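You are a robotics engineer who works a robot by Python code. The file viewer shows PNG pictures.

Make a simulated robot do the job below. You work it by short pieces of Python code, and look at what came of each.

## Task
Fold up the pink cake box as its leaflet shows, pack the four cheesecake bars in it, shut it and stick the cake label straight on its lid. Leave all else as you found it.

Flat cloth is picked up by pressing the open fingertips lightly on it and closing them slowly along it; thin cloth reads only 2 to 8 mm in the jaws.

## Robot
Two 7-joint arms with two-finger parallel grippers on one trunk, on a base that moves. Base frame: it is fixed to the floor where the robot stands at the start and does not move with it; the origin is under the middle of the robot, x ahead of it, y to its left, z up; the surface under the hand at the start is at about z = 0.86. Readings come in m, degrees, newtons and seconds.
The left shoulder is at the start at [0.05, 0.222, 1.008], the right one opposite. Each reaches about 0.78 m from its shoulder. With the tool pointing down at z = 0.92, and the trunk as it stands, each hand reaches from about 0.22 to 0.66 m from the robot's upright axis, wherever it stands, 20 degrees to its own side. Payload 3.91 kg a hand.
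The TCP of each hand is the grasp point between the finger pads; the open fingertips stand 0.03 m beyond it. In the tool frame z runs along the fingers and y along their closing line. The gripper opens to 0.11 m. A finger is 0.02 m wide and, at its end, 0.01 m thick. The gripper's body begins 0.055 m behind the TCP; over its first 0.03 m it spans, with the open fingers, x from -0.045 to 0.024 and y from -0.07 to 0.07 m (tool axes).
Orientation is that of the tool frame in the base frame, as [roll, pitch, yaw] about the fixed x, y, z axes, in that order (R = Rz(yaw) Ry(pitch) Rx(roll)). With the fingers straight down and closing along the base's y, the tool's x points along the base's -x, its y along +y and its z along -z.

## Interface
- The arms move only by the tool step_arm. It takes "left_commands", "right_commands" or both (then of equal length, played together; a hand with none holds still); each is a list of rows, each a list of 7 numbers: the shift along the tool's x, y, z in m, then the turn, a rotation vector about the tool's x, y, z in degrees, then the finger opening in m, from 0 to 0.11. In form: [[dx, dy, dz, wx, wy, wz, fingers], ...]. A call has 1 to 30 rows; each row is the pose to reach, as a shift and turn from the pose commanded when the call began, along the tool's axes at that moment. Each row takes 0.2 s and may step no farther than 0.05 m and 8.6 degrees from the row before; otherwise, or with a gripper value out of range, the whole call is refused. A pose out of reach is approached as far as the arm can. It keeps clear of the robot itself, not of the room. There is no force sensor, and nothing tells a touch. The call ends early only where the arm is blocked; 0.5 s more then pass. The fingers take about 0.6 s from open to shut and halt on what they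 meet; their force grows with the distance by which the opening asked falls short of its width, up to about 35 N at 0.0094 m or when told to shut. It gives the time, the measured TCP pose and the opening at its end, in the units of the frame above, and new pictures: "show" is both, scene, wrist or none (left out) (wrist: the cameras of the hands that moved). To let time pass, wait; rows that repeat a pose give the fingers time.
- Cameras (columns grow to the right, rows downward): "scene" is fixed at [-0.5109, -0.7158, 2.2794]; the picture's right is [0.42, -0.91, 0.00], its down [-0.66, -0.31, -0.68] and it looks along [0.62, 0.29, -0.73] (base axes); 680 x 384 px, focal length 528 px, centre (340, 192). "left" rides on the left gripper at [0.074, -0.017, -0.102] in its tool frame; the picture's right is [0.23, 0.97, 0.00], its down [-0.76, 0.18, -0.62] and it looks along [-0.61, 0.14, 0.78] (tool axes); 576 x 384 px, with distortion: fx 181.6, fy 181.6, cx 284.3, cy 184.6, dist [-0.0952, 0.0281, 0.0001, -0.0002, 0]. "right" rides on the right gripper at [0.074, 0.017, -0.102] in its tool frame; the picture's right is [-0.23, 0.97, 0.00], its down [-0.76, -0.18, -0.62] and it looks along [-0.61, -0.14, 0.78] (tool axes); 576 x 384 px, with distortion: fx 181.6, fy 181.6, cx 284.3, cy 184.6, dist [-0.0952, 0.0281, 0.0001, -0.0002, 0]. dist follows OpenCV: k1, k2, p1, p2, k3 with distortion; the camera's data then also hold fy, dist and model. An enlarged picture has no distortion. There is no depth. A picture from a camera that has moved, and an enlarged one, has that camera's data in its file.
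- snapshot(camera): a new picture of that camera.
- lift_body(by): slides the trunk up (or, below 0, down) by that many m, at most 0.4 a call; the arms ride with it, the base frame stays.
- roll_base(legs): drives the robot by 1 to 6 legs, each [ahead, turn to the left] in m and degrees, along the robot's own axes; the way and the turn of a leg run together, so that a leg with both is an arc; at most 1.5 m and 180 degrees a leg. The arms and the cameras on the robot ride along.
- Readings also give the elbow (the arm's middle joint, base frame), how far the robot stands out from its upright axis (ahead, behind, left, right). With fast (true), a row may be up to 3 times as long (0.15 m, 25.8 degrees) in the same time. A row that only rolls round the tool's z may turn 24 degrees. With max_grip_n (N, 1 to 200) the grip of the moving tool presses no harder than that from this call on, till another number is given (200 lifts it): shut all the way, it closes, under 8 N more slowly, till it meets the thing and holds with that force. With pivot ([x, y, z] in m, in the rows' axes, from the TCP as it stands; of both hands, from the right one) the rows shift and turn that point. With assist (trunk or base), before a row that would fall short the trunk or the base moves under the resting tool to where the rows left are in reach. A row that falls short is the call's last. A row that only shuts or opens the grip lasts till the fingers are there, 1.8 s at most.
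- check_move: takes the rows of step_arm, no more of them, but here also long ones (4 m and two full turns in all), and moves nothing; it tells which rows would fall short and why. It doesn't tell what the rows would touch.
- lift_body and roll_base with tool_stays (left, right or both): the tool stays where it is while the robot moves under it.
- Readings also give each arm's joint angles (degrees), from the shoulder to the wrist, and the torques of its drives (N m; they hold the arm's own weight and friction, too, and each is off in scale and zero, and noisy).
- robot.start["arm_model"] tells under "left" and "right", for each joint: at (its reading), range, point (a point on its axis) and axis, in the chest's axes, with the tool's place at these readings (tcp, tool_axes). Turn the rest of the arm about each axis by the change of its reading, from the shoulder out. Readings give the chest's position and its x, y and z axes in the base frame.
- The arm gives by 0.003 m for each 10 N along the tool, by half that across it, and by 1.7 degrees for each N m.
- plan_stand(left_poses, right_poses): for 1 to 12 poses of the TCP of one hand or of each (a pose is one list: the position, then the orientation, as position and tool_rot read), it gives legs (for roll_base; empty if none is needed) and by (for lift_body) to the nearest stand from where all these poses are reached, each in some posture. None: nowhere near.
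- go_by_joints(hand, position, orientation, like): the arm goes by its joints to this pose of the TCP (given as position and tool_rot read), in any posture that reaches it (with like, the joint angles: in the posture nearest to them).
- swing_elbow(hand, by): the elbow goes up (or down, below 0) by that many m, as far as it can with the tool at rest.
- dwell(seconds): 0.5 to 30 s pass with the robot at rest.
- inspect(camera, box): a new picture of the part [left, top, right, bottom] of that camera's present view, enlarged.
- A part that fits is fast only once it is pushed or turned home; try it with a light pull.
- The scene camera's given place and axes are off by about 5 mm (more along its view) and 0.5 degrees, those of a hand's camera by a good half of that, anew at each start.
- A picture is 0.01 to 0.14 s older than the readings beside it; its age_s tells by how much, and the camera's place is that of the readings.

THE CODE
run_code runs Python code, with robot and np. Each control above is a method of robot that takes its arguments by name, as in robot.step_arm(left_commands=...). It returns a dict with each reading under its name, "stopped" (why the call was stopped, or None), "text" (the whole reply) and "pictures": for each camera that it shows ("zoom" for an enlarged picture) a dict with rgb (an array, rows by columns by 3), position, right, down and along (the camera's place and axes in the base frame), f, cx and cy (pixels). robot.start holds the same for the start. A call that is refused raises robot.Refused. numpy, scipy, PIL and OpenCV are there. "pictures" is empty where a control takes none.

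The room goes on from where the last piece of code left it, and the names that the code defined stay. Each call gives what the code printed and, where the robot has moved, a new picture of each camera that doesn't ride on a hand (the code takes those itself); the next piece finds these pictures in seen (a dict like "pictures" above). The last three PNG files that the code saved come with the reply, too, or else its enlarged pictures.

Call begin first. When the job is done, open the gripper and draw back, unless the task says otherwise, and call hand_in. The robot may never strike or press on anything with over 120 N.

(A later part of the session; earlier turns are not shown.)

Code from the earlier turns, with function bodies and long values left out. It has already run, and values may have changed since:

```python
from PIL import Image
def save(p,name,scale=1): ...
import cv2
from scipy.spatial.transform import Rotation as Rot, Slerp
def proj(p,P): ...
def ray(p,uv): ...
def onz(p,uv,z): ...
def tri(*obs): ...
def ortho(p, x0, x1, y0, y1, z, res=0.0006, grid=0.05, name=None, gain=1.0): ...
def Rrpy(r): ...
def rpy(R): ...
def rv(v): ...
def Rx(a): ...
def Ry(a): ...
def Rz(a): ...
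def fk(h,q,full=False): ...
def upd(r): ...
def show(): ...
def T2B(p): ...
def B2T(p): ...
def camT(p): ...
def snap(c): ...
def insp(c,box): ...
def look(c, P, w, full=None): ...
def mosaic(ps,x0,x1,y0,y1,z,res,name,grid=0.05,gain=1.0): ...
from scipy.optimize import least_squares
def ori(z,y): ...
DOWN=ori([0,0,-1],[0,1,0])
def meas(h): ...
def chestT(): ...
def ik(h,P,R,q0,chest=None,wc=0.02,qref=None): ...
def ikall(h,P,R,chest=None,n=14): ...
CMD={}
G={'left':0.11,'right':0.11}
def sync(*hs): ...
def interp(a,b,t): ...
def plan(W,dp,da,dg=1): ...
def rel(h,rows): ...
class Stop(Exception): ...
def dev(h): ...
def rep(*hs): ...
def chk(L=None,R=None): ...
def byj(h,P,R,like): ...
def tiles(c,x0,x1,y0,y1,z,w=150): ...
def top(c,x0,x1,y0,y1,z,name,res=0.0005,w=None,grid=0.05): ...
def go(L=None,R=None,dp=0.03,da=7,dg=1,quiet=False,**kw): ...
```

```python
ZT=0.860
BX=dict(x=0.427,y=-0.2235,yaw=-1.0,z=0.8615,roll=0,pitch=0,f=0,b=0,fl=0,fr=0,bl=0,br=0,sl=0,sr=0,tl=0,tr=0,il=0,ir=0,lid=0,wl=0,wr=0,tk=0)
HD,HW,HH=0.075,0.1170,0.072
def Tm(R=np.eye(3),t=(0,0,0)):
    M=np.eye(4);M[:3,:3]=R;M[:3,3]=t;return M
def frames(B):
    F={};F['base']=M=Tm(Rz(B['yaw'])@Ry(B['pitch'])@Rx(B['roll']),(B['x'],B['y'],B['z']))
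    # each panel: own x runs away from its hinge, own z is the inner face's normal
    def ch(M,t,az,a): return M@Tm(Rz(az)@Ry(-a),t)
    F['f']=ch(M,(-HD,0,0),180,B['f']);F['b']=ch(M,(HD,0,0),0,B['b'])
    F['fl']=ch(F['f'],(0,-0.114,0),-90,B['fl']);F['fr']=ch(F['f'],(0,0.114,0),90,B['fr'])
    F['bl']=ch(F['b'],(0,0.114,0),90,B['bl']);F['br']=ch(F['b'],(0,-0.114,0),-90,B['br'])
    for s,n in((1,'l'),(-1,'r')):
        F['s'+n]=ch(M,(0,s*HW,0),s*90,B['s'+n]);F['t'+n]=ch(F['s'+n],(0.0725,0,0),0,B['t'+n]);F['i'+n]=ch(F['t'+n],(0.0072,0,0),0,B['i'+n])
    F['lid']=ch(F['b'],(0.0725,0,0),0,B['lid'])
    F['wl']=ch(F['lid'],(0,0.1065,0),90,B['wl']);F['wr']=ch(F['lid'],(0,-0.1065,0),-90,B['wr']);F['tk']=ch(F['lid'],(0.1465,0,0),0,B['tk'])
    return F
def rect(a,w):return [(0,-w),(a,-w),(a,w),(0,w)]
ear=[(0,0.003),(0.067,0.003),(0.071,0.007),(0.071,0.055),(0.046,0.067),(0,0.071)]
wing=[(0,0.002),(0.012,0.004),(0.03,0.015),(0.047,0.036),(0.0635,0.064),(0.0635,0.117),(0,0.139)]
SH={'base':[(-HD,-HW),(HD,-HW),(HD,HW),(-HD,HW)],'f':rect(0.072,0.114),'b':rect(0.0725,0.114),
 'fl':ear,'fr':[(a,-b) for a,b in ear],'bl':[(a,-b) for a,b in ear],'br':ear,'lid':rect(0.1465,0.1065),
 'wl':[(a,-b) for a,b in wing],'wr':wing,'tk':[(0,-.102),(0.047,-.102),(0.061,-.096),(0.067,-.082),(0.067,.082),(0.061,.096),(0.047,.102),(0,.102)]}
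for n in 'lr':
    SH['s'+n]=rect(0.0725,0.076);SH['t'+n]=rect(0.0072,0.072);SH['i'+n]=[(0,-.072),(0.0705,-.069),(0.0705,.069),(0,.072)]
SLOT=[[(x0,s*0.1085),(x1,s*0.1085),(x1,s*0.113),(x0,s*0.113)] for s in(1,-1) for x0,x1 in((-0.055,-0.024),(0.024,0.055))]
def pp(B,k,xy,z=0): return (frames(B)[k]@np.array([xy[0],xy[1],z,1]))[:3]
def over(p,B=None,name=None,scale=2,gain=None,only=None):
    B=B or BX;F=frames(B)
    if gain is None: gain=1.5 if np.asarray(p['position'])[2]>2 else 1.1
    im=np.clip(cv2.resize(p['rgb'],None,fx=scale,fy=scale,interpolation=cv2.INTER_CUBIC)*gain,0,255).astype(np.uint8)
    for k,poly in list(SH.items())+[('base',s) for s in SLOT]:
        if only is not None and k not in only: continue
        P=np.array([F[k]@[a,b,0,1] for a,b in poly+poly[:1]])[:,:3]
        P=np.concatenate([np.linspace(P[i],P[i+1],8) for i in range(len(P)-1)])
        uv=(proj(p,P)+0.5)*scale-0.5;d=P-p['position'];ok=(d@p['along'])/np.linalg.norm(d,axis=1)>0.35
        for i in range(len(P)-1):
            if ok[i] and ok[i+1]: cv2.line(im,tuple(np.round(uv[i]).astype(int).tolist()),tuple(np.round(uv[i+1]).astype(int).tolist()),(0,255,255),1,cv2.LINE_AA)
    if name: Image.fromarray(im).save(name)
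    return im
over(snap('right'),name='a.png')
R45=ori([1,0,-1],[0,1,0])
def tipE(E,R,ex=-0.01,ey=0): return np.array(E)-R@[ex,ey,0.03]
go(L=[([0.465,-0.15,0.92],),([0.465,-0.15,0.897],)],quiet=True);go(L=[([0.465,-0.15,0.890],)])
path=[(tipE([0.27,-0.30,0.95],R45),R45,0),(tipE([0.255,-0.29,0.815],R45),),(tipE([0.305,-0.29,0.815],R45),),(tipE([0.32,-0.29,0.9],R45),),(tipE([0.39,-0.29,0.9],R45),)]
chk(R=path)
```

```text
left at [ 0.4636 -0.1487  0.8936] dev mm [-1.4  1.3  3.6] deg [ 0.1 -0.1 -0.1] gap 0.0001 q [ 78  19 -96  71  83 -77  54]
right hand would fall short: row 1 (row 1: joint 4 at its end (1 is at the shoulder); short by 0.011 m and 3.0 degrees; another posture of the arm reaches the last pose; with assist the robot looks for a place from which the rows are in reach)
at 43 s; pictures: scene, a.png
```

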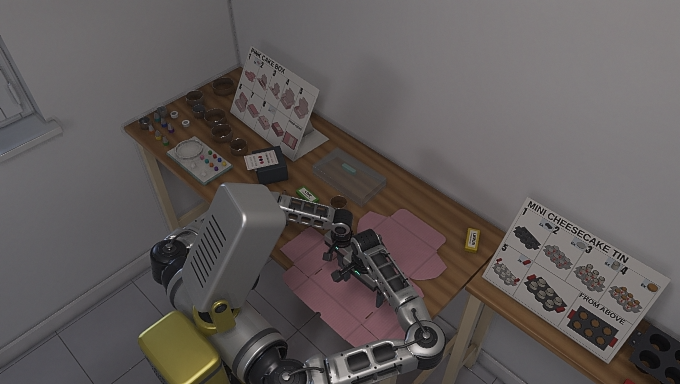

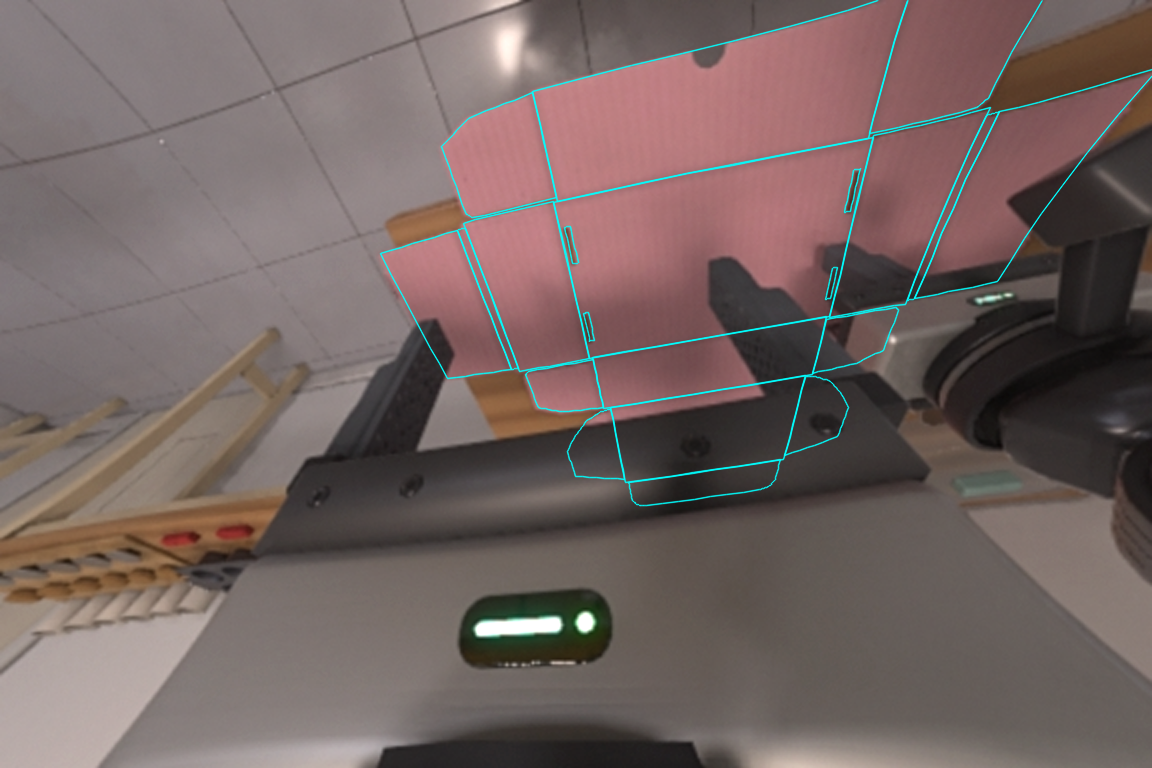

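```python
go(L=[([0.465,-0.15,0.94],)],quiet=True)
upd(robot.roll_base(legs=[[-0.05,0]]));sync();print(chestT()[0]);rep()
R50=ori([np.cos(np.radians(50)),0,-np.sin(np.radians(50))],[0,1,0])
path=[(tipE([0.27,-0.30,0.92],R50),R50,0),(tipE([0.255,-0.29,0.815],R50),),(tipE([0.305,-0.29,0.815],R50),),(tipE([0.32,-0.29,0.9],R50),),(tipE([0.39,-0.29,0.9],R50),)]
chk(R=path)
chk(L=[([0.465,-0.15,0.89],DOWN)])
```

```text
[-0.1023 -0.2269  1.209 ]
left at [ 0.4154 -0.148   0.9398] dev mm [0. 0. 0.] deg [0. 0. 0.] gap 0.0001 q [ 82  20 -93  74  84 -82  55]
right at [ 0.3098 -0.3283  1.0496] dev mm [0. 0. 0.] deg [0. 0. 0.] gap 0.1102 q [ 94  32 -88 105  94 -92  72]
every row is in reach
every row is in reach
at 45 s; pictures: scene
```

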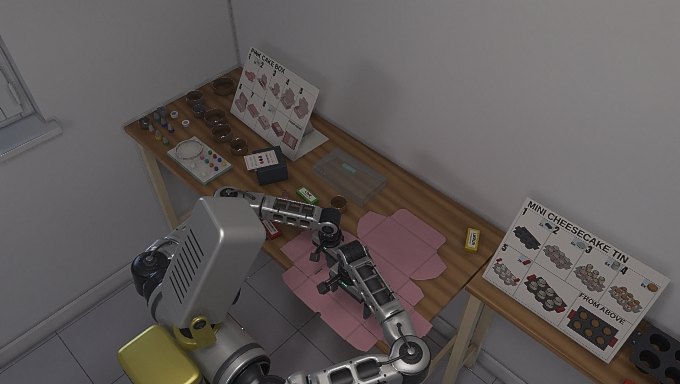

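```python
go(L=[([0.465,-0.14,0.94],DOWN),([0.465,-0.14,0.897],)],quiet=True);go(L=[([0.465,-0.14,0.890],)])
go(R=path[:3])
def edgeE(th,R,y,s=0.025):
    t=np.radians(th);return tipE(np.array([0.351-0.072*np.cos(t),y,0.860+0.072*np.sin(t)])+s*R[:,2],R)
go(R=[(edgeE(a,R50,-0.29),) for a in (0,10,20,30,40,48)],dp=0.008)
BX['f']=48
over(snap('right'),name='a.png');over(snap('left'),name='b.png')
```

```text
left at [ 0.4646 -0.1397  0.8927] dev mm [-0.4  0.3  2.7] deg [ 0.  -0.  -0.1] gap 0.0001 q [ 77  12 -92  52  83 -78  41]
right at [ 0.2787 -0.2898  0.8321] dev mm [0.7 0.2 0.5] deg [-0.3  0.1 -0.2] gap 0.0 q [  70   21 -121  114   16  -81  117]
right at [ 0.2904 -0.2913  0.9101] dev mm [-1.5 -1.3 -0.8] deg [-0.1  0.2 -0.1] gap 0.0 q [  80   24 -114  123   27  -85  112]
at 53 s; pictures: scene, a.png, b.png
```

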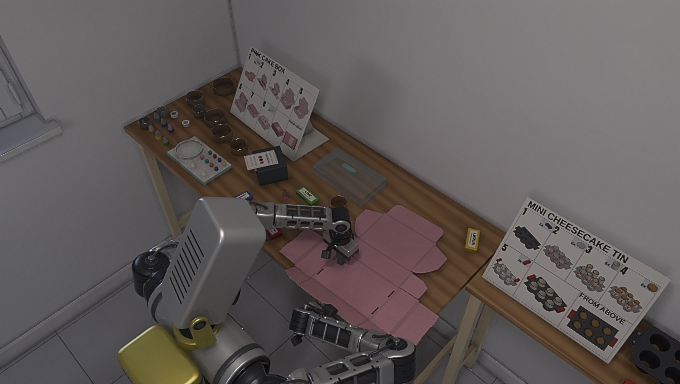

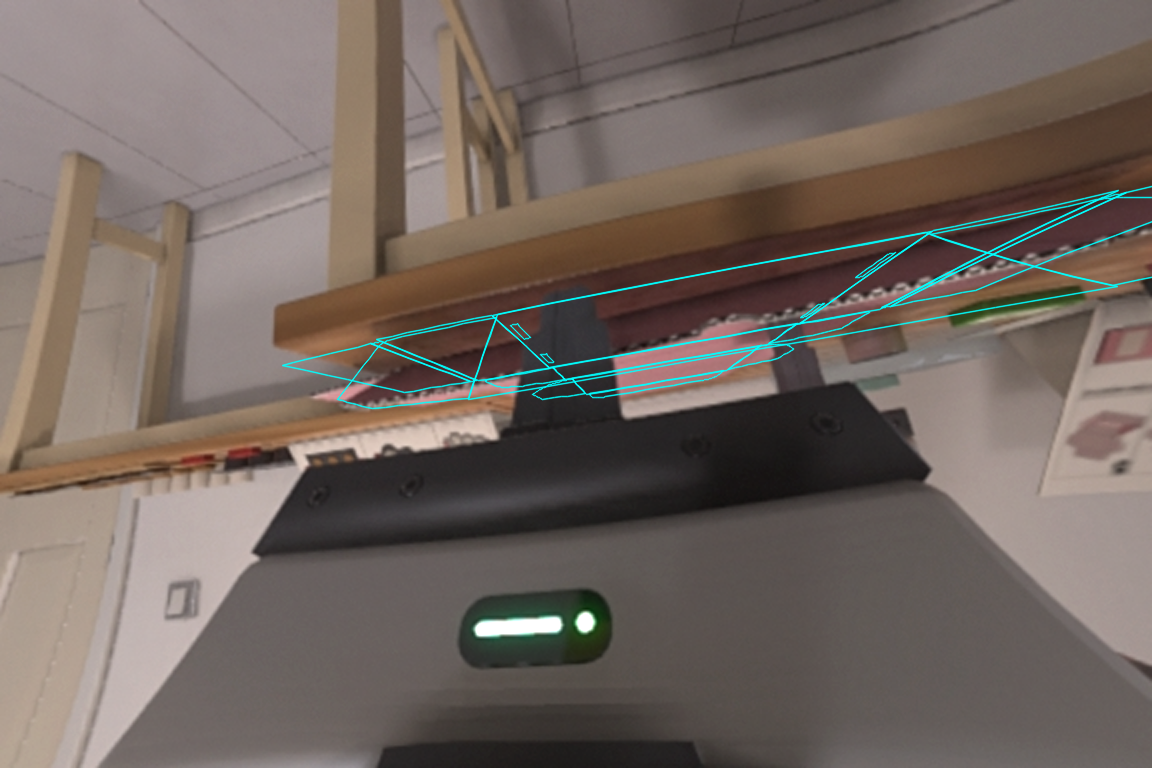

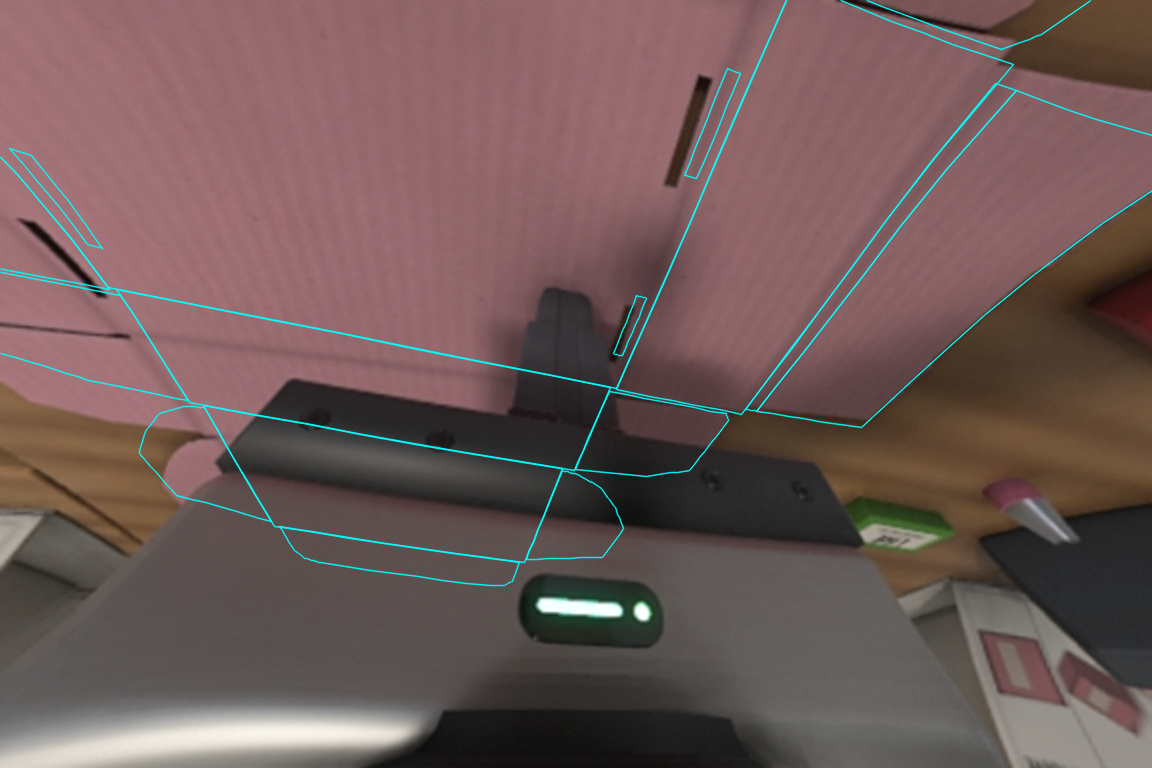

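```python
z=look('scene',[0.45,-0.25,0.87],200);over(z,name='a.png');save(z,'b.png',2)
z=look('right',[0.33,-0.25,0.88],400);save(z,'c.png',2)
rep()
```

```text
left at [ 0.4657 -0.1429  0.8966] dev mm [ 0.7 -2.9  6.6] deg [-0.3 -0.6 -0.2] gap 0.0001 q [ 78  12 -92  51  83 -78  41]
right at [ 0.2904 -0.2913  0.9101] dev mm [-1.5 -1.3 -0.8] deg [-0.1  0.2 -0.1] gap 0.0 q [  80   24 -114  123   27  -85  112]
at 53 s; pictures: a.png, b.png, c.png
```

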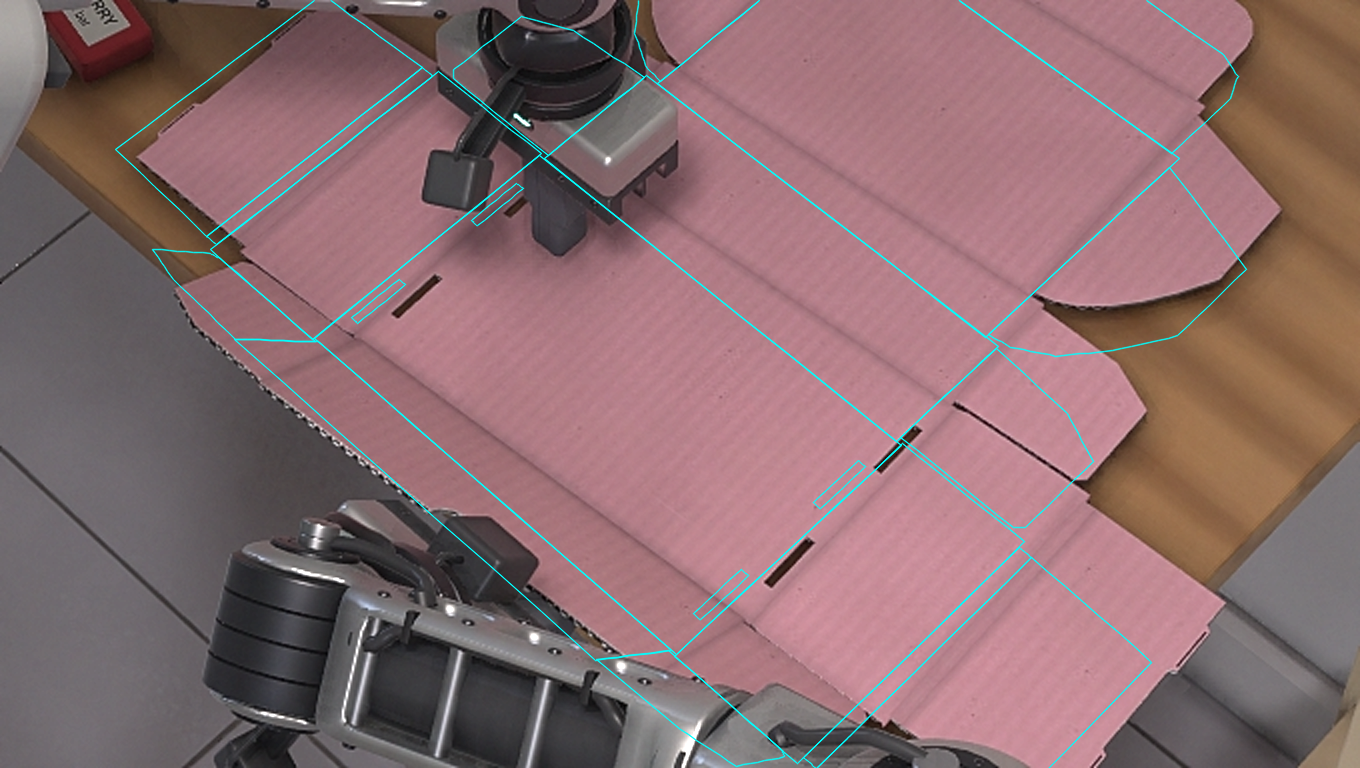

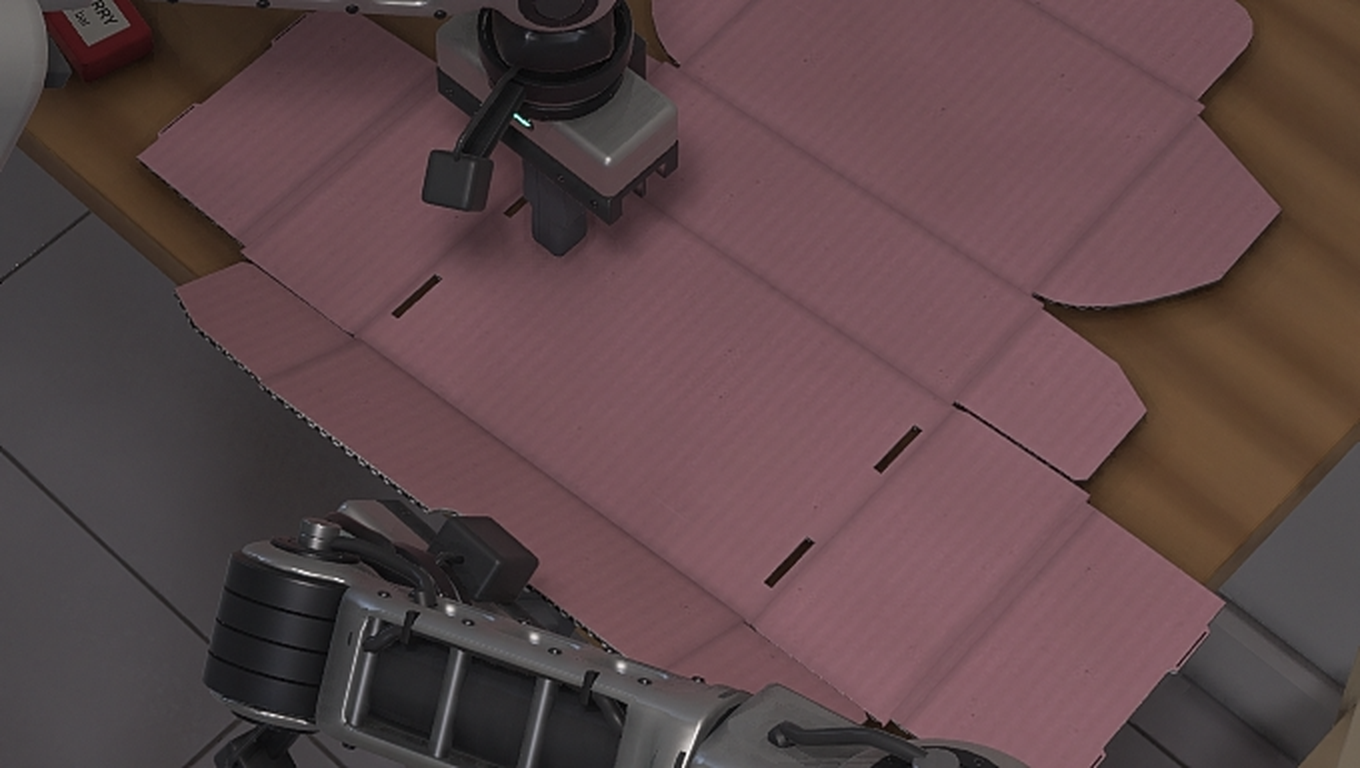

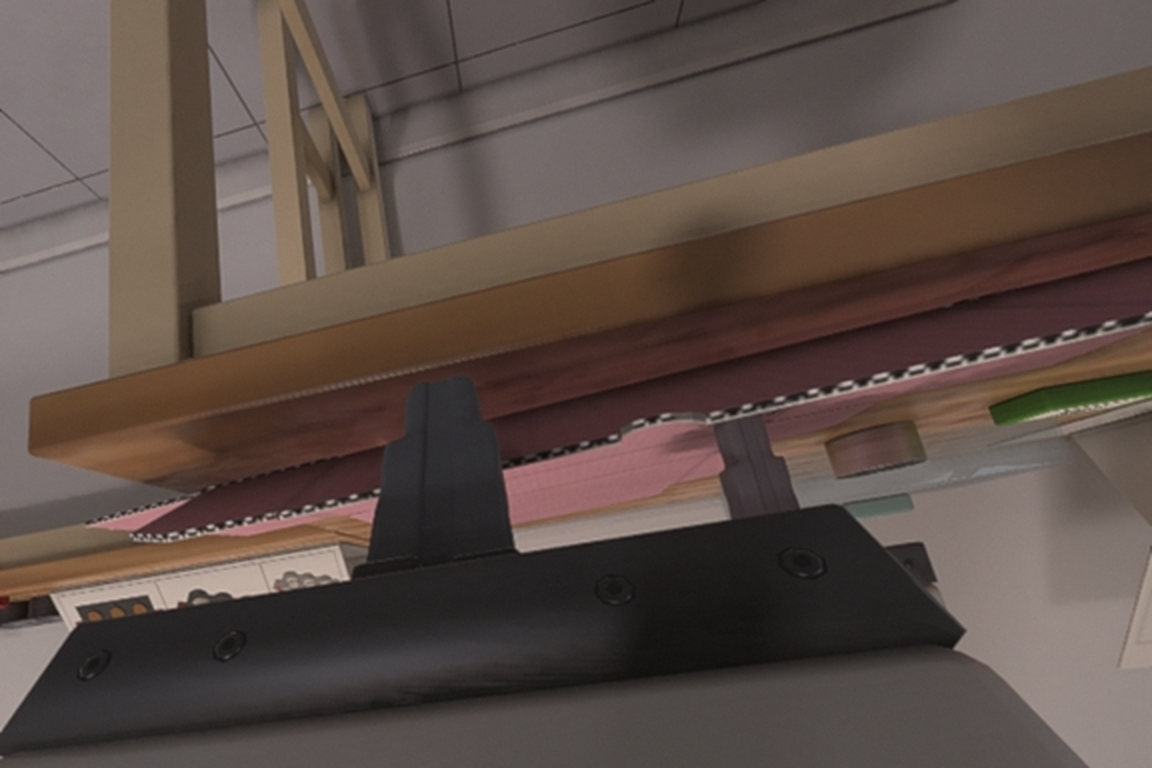

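```python
go(R=[(edgeE(a,R50,-0.29),) for a in (40,30,20,10,0)],dp=0.008)
go(L=[([0.465,-0.14,0.95],),([0.42,-0.14,1.05],None,0.11)])
BX['f']=0
ortho(snap('left'),0.25,0.8,-0.55,0.1,0.863,name='a.png')
z=look('right',[0.33,-0.25,0.88],400);save(z,'c.png',2)
```

```text
right at [ 0.2691 -0.2912  0.8572] dev mm [ 0.9 -1.2 -0.2] deg [-0.  -0.1 -0.1] gap 0.0 q [  73   22 -120  120   18  -85  117]
left at [ 0.4202 -0.1396  1.0483] dev mm [ 0.2  0.4 -1.7] deg [ 0.  -0.2  0. ] gap 0.11 q [ 90  22 -86  76  89 -94  54]
at 58 s; pictures: scene, a.png, c.png
```

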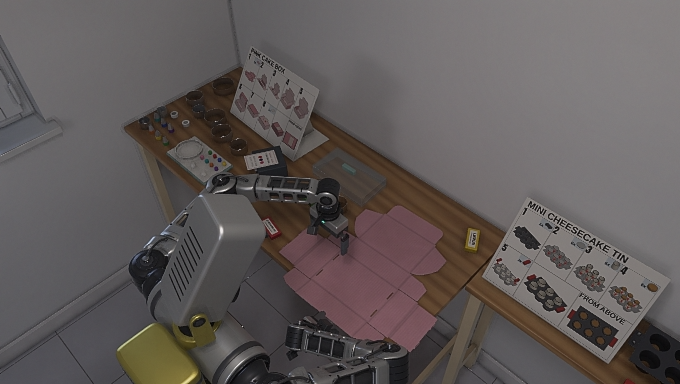

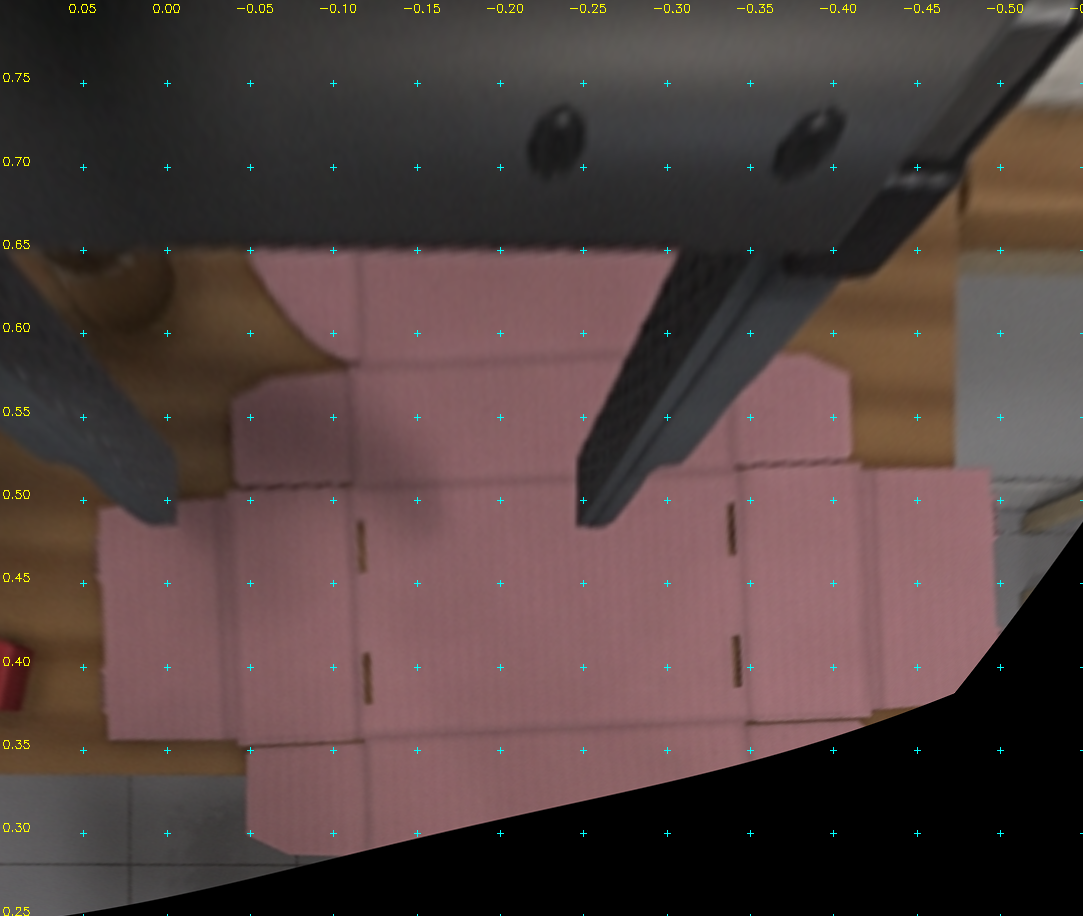

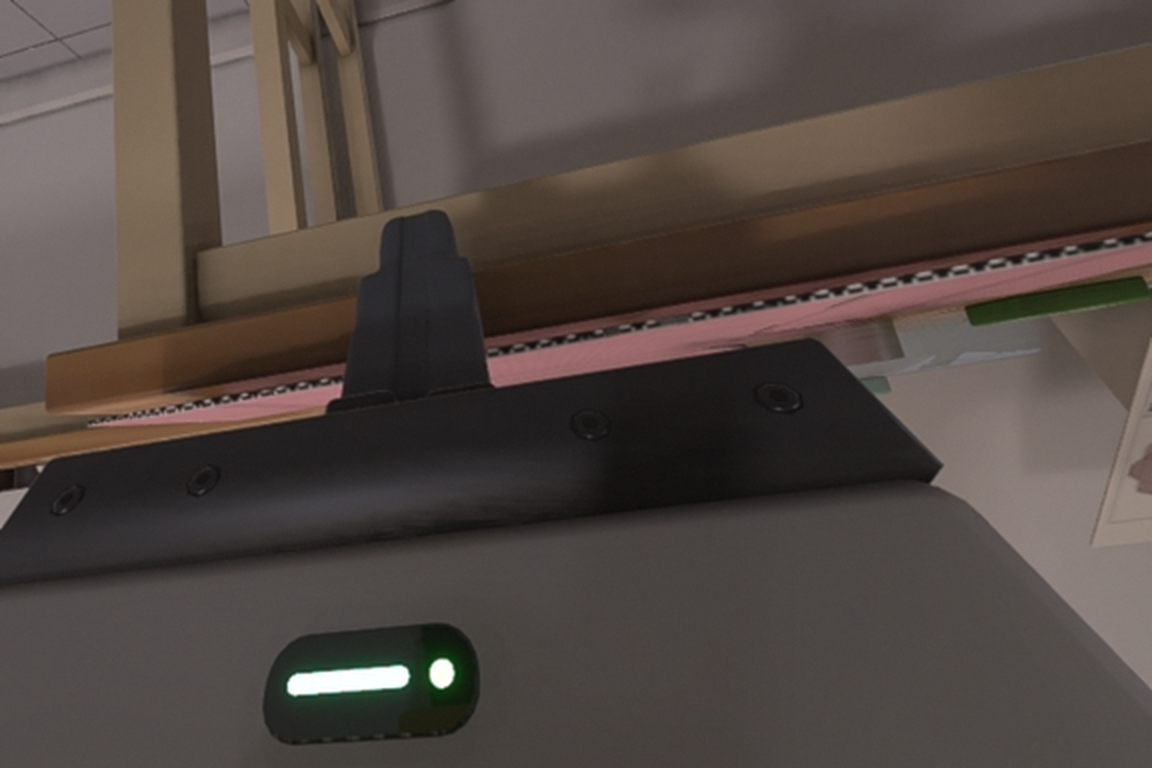

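```python
BX.update(x=0.437,y=-0.229,yaw=2.7,f=0)
def bp(X,Y,Z): return np.array([BX['x'],BX['y'],ZT])+Rz(BX['yaw'])@[X,Y,Z]
def bR(R): return Rz(BX['yaw'])@R
def yawD(a): return DOWN@Rz(a)
go(R=[(tipE([0.26,-0.25,0.82],R50),)],quiet=True)
go(L=[([0.43,-0.17,1.0],yawD(90),0.11),(bp(-0.01,0,0.10),bR(yawD(180)))],da=8.5)
go(L=[(bp(-0.01,0,0.038),)],quiet=True);go(L=[(bp(-0.01,0,0.026),)],dp=0.004)
RP=bR(R50)
def frontE(th,R,Y=-0.025,r=0.052):
    t=np.radians(th)
    if th<50: return tipE(bp(-HD-0.072*np.cos(t),Y,0.072*np.sin(t))+0.023*R[:,2],R)
    return tipE(bp(-HD-r*np.cos(t)-0.0015*np.sin(t),Y,0.0015+r*np.sin(t)-0.0015*np.cos(t)),R)
go(R=[(frontE(0,RP)-[0,0,0.015],RP)]+[(frontE(a,RP),) for a in (0,10,20,30,40,49,60,70,80,90)],dp=0.008);rep('left')
BX['f']=90
over(snap('right'),name='a.png');over(snap('left'),name='b.png')
```

```text
left at [ 0.4256 -0.2291  0.9578] dev mm [-1.4  0.3 -2.2] deg [ 0.1  0.2 -0.1] gap 0.11 q [  84    5  -93   59   86  -84 -122]
left at [ 0.4256 -0.2293  0.8924] dev mm [-1.4  0.2  6.4] deg [-0.   0.1  0.3] gap 0.1099 q [  76    2  -94   52   82  -78 -125]
right at [ 0.3333 -0.2593  0.9307] dev mm [-1.5 -0.5  0.6] deg [-0.   0.1  0. ] gap 0.0 q [  81   20 -110  113   32  -79  104]
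left at [ 0.4279 -0.2301  0.8926] dev mm [ 0.9 -0.6  6.6] deg [ 0.  -0.1  0.3] gap 0.1099 q [  76    2  -94   52   82  -78 -125]
at 71 s; pictures: scene, a.png, b.png
```

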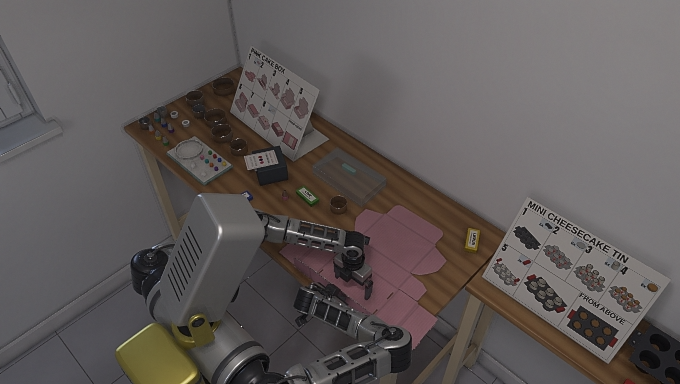

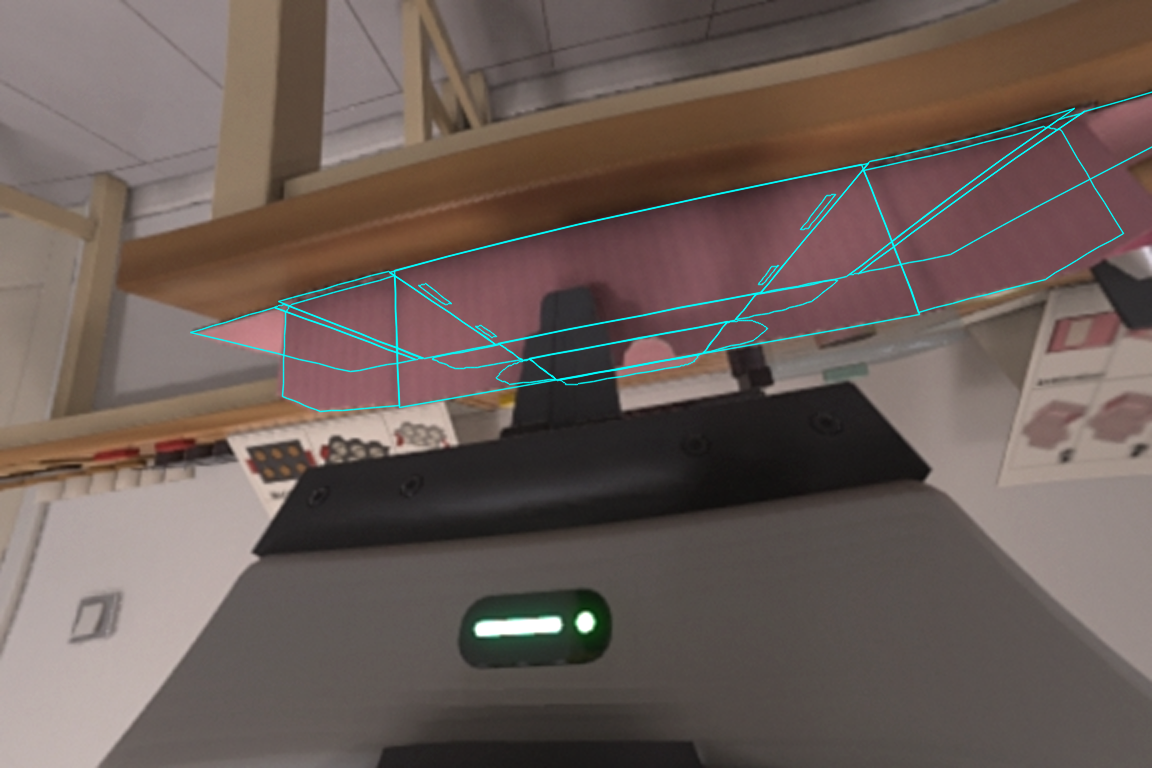

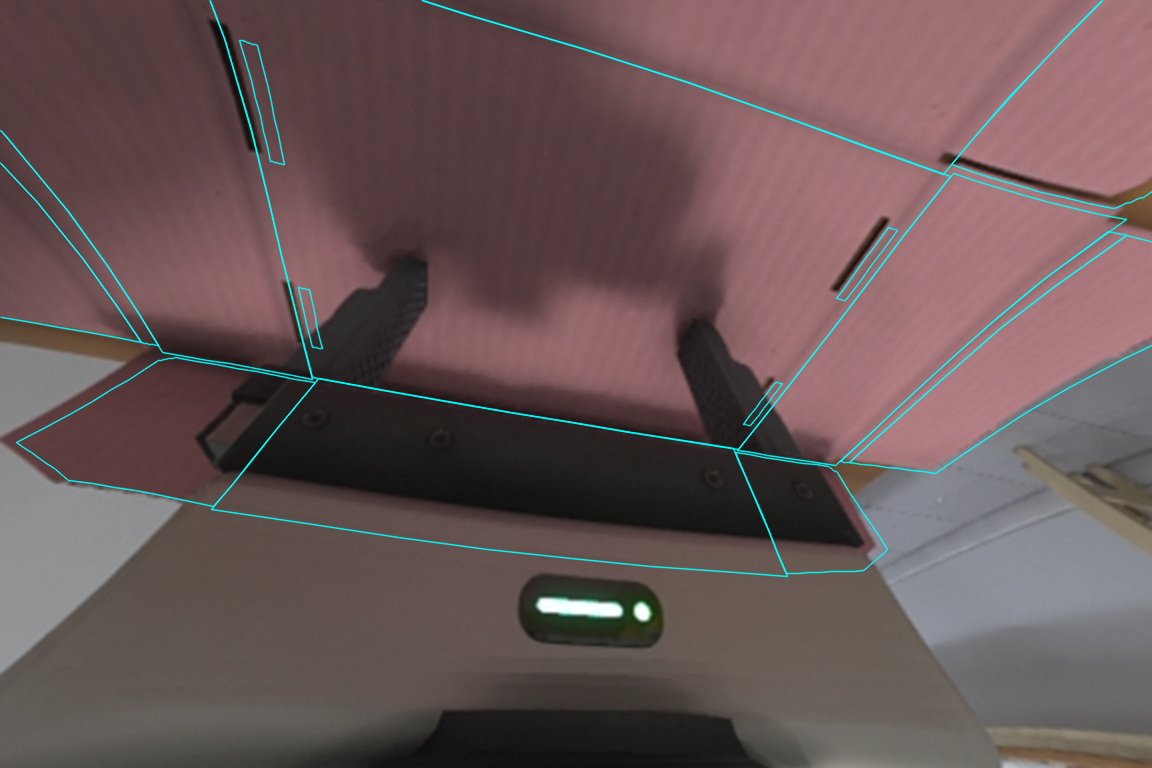

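```python
COR={'left':np.array([0,0.002,0]),'right':np.array([0,-0.002,0])}
def fixc(c,p):
    p=camT(p)
    p['position']=p['position']+(np.array([-0.0055,0.008,0]) if c=='scene' else meas(c)[1]@COR[c])
    return p
def snap(c): return fixc(c,robot.snapshot(camera=c)['pictures'][c])
def insp(c,box): return fixc(c,robot.inspect(camera=c,box=[int(round(b)) for b in box])['pictures']['zoom'])
def fit(obs,keys,B=None,scale=2,apply=True):
    B=dict(B or BX);sc=np.array([0.01 if k in'xyz' else 5 for k in keys]);x0=np.array([B[k] for k in keys],float)
    def res(x):
        B.update(zip(keys,x0+x*sc));return np.concatenate([(proj(p,pp(B,k,xy))+.5)*scale-.5-uv for p,k,xy,uv in obs])
    s=least_squares(res,np.zeros(len(keys)));r=res(s.x)
    print({k:round(float(B[k]),4) for k in keys},'resid',r.round(0))
    if apply: BX.update(B)
    return B
go(R=[(frontE(a,RP),) for a in (80,70,60,49,40)],dp=0.008)
go(R=[(CMD['right'][0]+[-0.04,0,0.0],),(CMD['right'][0]+[-0.04,0,0.06],)])
BX.update(f=45,y=-0.227)
pa=snap('right');over(pa,name='a.png');pb=look('scene',[0.40,-0.25,0.87],200);over(pb,name='b.png')
```

```text
right at [ 0.2967 -0.2628  0.9053] dev mm [ 0.7 -2.1  0.1] deg [-0.1 -0.1 -0.1] gap 0.0 q [  77   19 -113  117   26  -84  110]
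right at [ 0.2563 -0.262   0.9663] dev mm [ 0.3 -1.3  1.1] deg [-0.1 -0.1 -0.1] gap 0.0 q [  83   19 -108  130   34  -94  113]
at 75 s; pictures: scene, a.png, b.png
```

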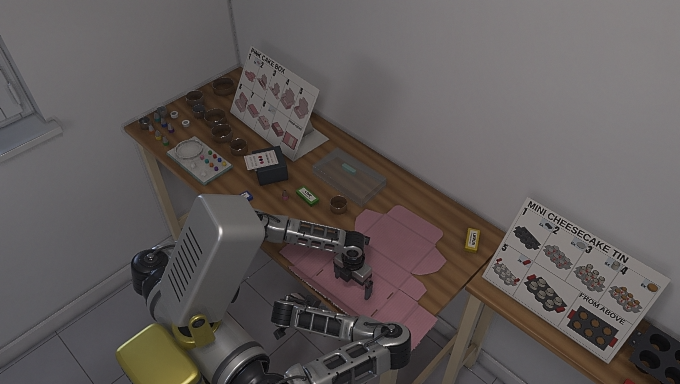

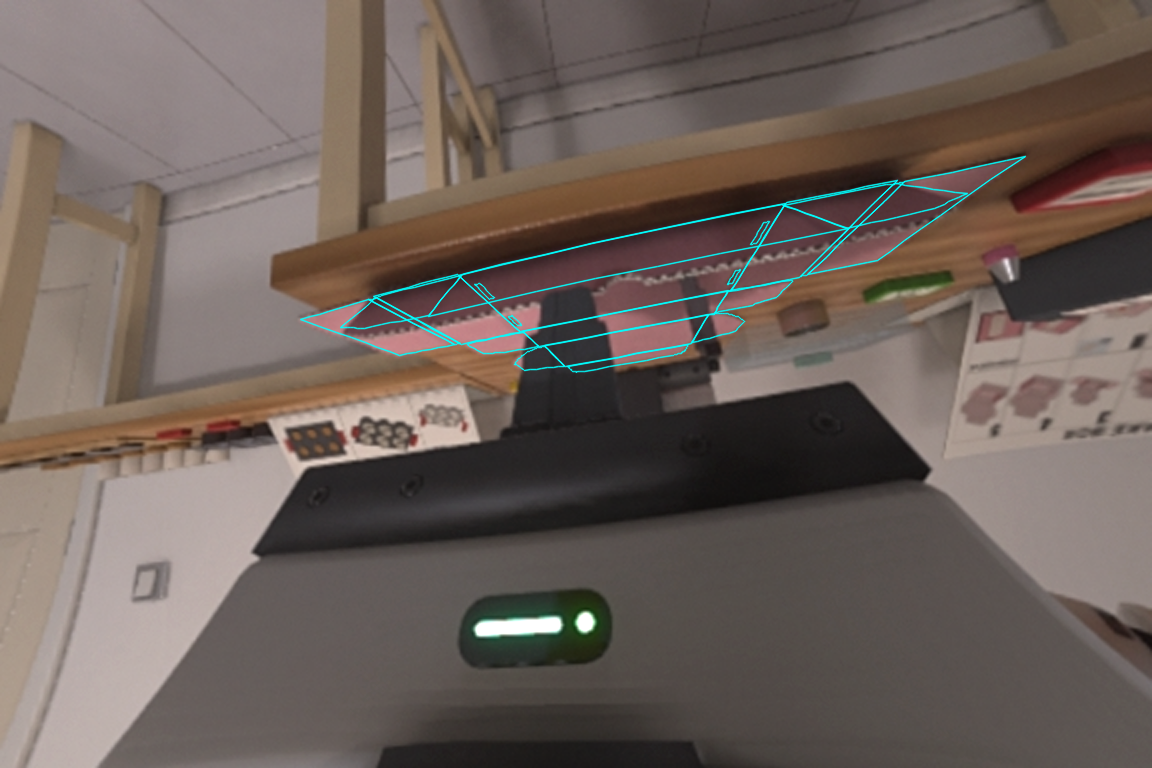

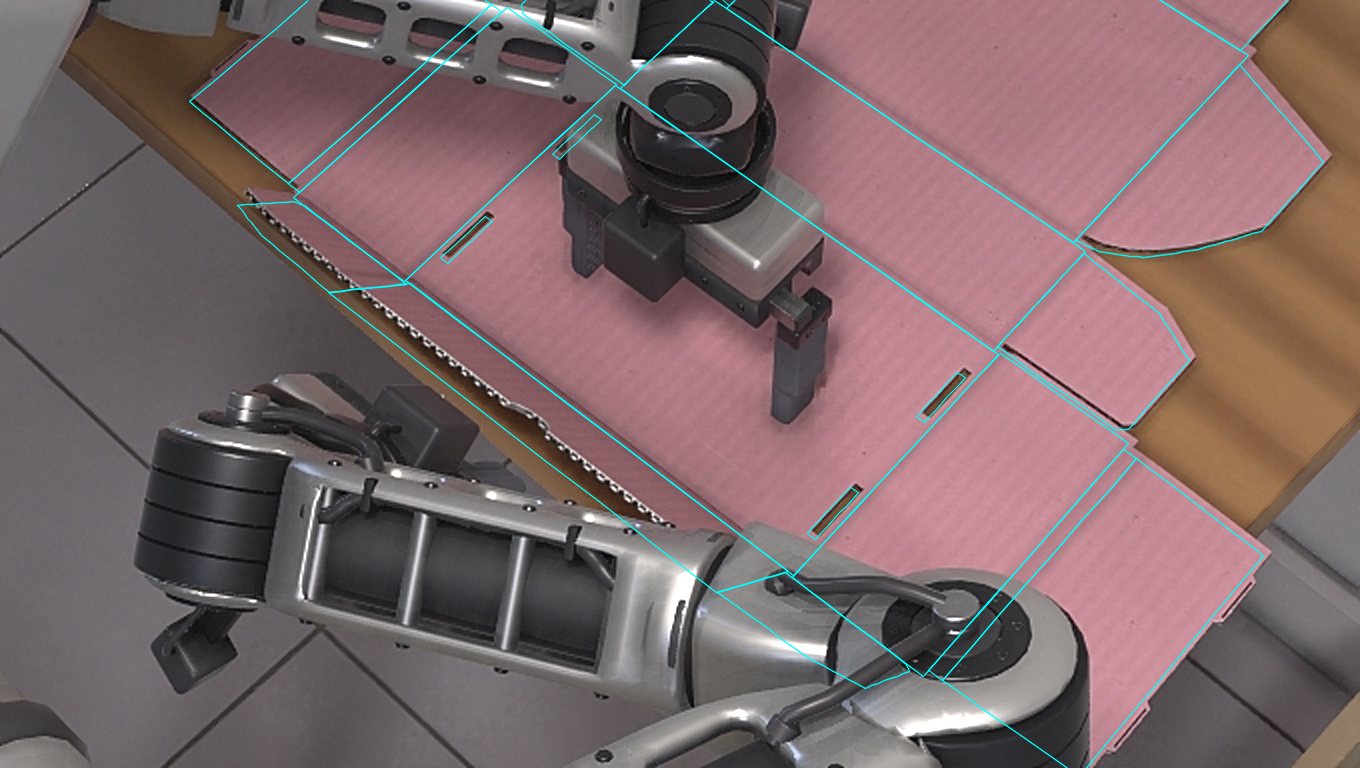

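```python
fit([(pb,'fl',(0.071,0.055),(247,189)),(pb,'f',(0.072,0.011),(548,432)),(pb,'f',(0.072,-0.011),(505,402))],['f'])
R40=bR(ori([np.cos(np.radians(40)),0,-np.sin(np.radians(40))],[0,1,0]))
go(R=[(frontE(49,RP)+[-0.025,0,0],RP),(frontE(52,RP),),(frontE(70,RP),),(frontE(90,R40),R40),(frontE(100,R40),)],dp=0.008)
over(snap('right'),dict(BX,f=100),name='a.png');save(look('scene',[0.40,-0.25,0.92],120),'b.png',2)
```

```text
{'f': 53.3262} resid [-1.  1. -2. -1.  4.  1.]
right at [ 0.3399 -0.2579  0.925 ] dev mm [-1.6 -1.4  0.4] deg [-0.1 -0.1  0.2] gap 0.0 q [  79   18 -114  113   18  -82  111]
at 79 s; pictures: scene, a.png, b.png
```

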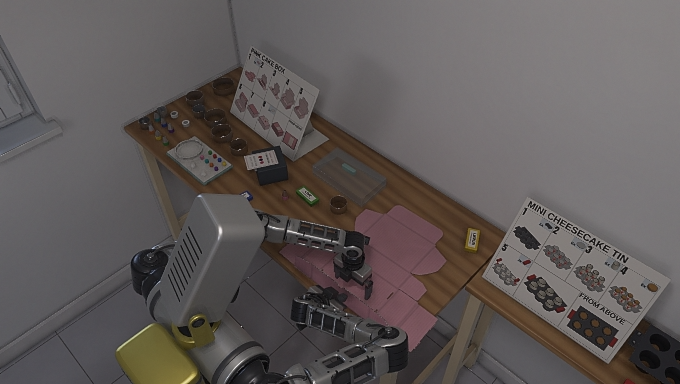

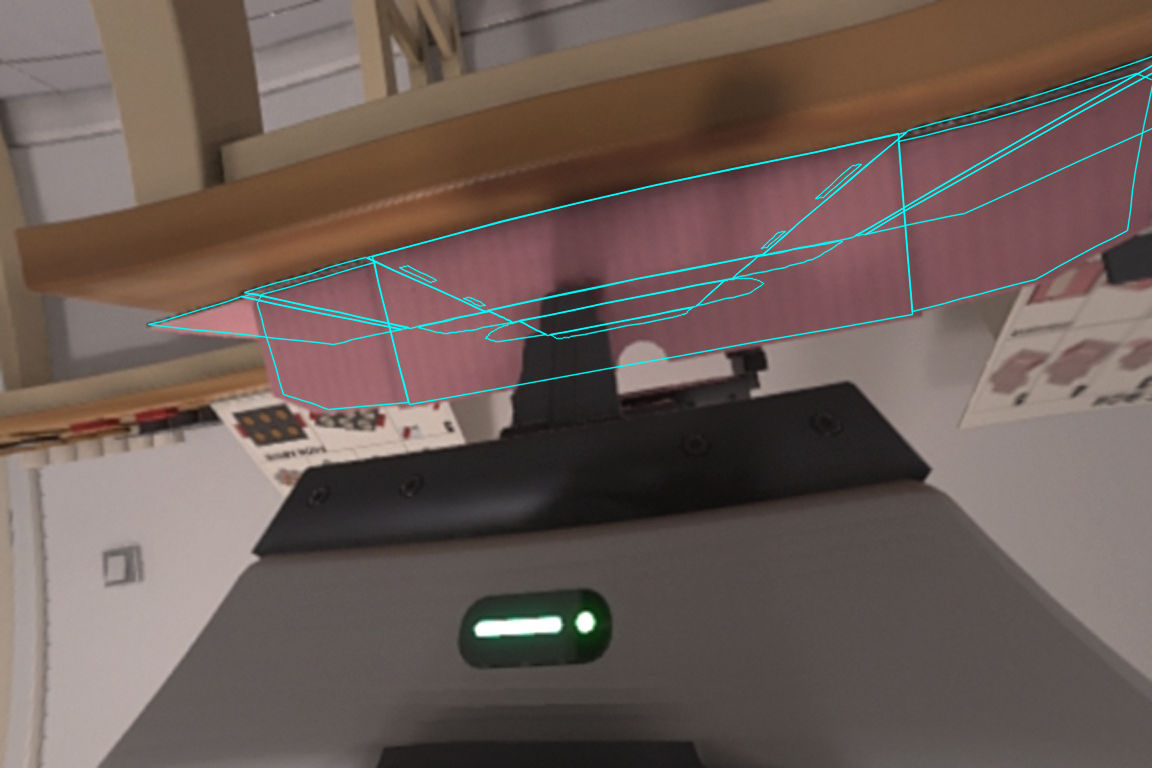

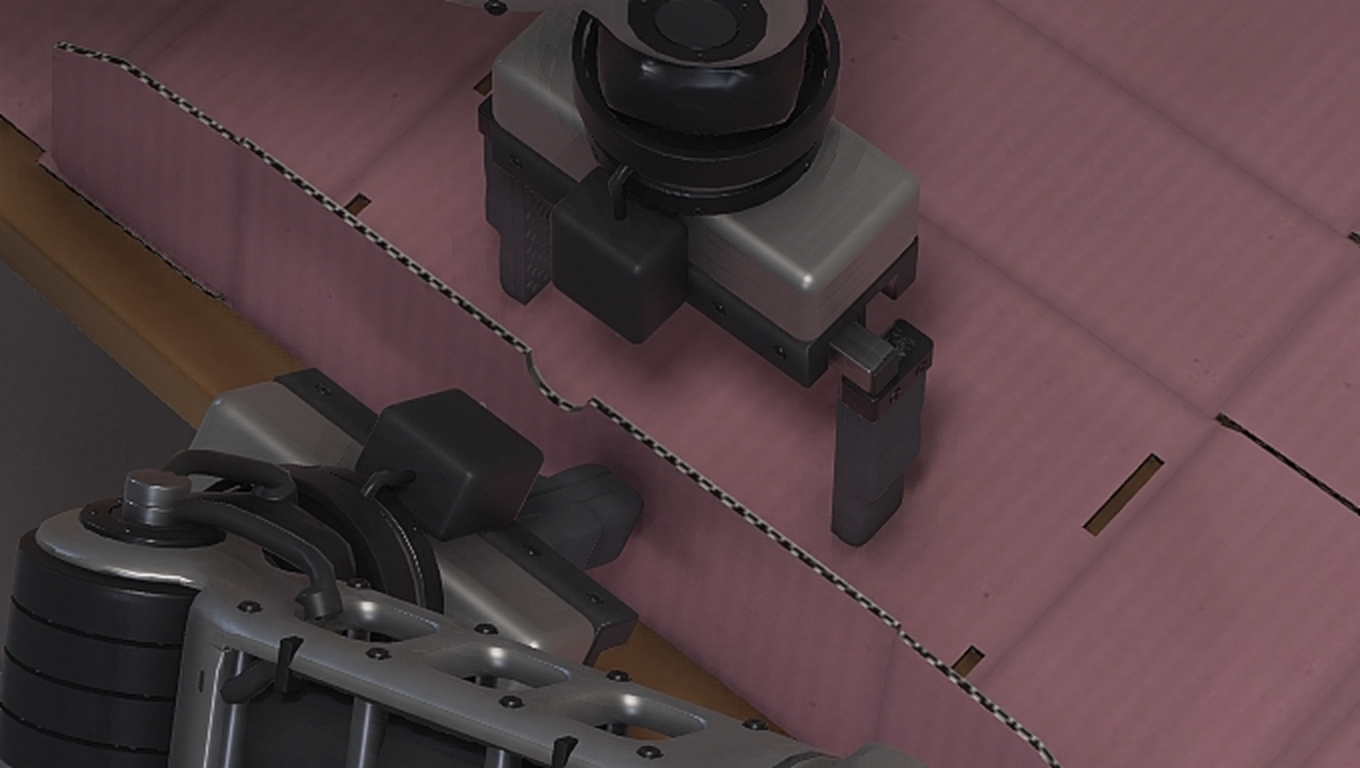

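```python
go(R=[(frontE(a,R40),) for a in (110,120,129)],dp=0.005)
p1=look('scene',[0.40,-0.25,0.90],160);over(p1,dict(BX,f=129),name='a.png')
go(R=[(frontE(a,R40),) for a in (120,110,100,90,80)],dp=0.008)
go(R=[(CMD['right'][0]+[-0.02,0,0.02],)])
BX['f']=90
pb=look('scene',[0.40,-0.25,0.90],160);over(pb,name='b.png')
```

```text
right at [ 0.365  -0.255   0.9157] dev mm [-0.4  0.4  1.2] deg [-0.1 -0.4 -0. ] gap 0.0 q [  79   18 -115  107   18  -78  109]
right at [ 0.3244 -0.2593  0.9248] dev mm [ 1.  -1.9  0.7] deg [-0.  -0.3 -0. ] gap 0.0 q [  78   18 -115  116   17  -85  112]
right at [ 0.3051 -0.2586  0.9446] dev mm [ 1.7 -1.3  0.5] deg [-0.  -0.3 -0. ] gap 0.0 q [  79   18 -114  121   18  -90  112]
at 83 s; pictures: scene, a.png, b.png
```

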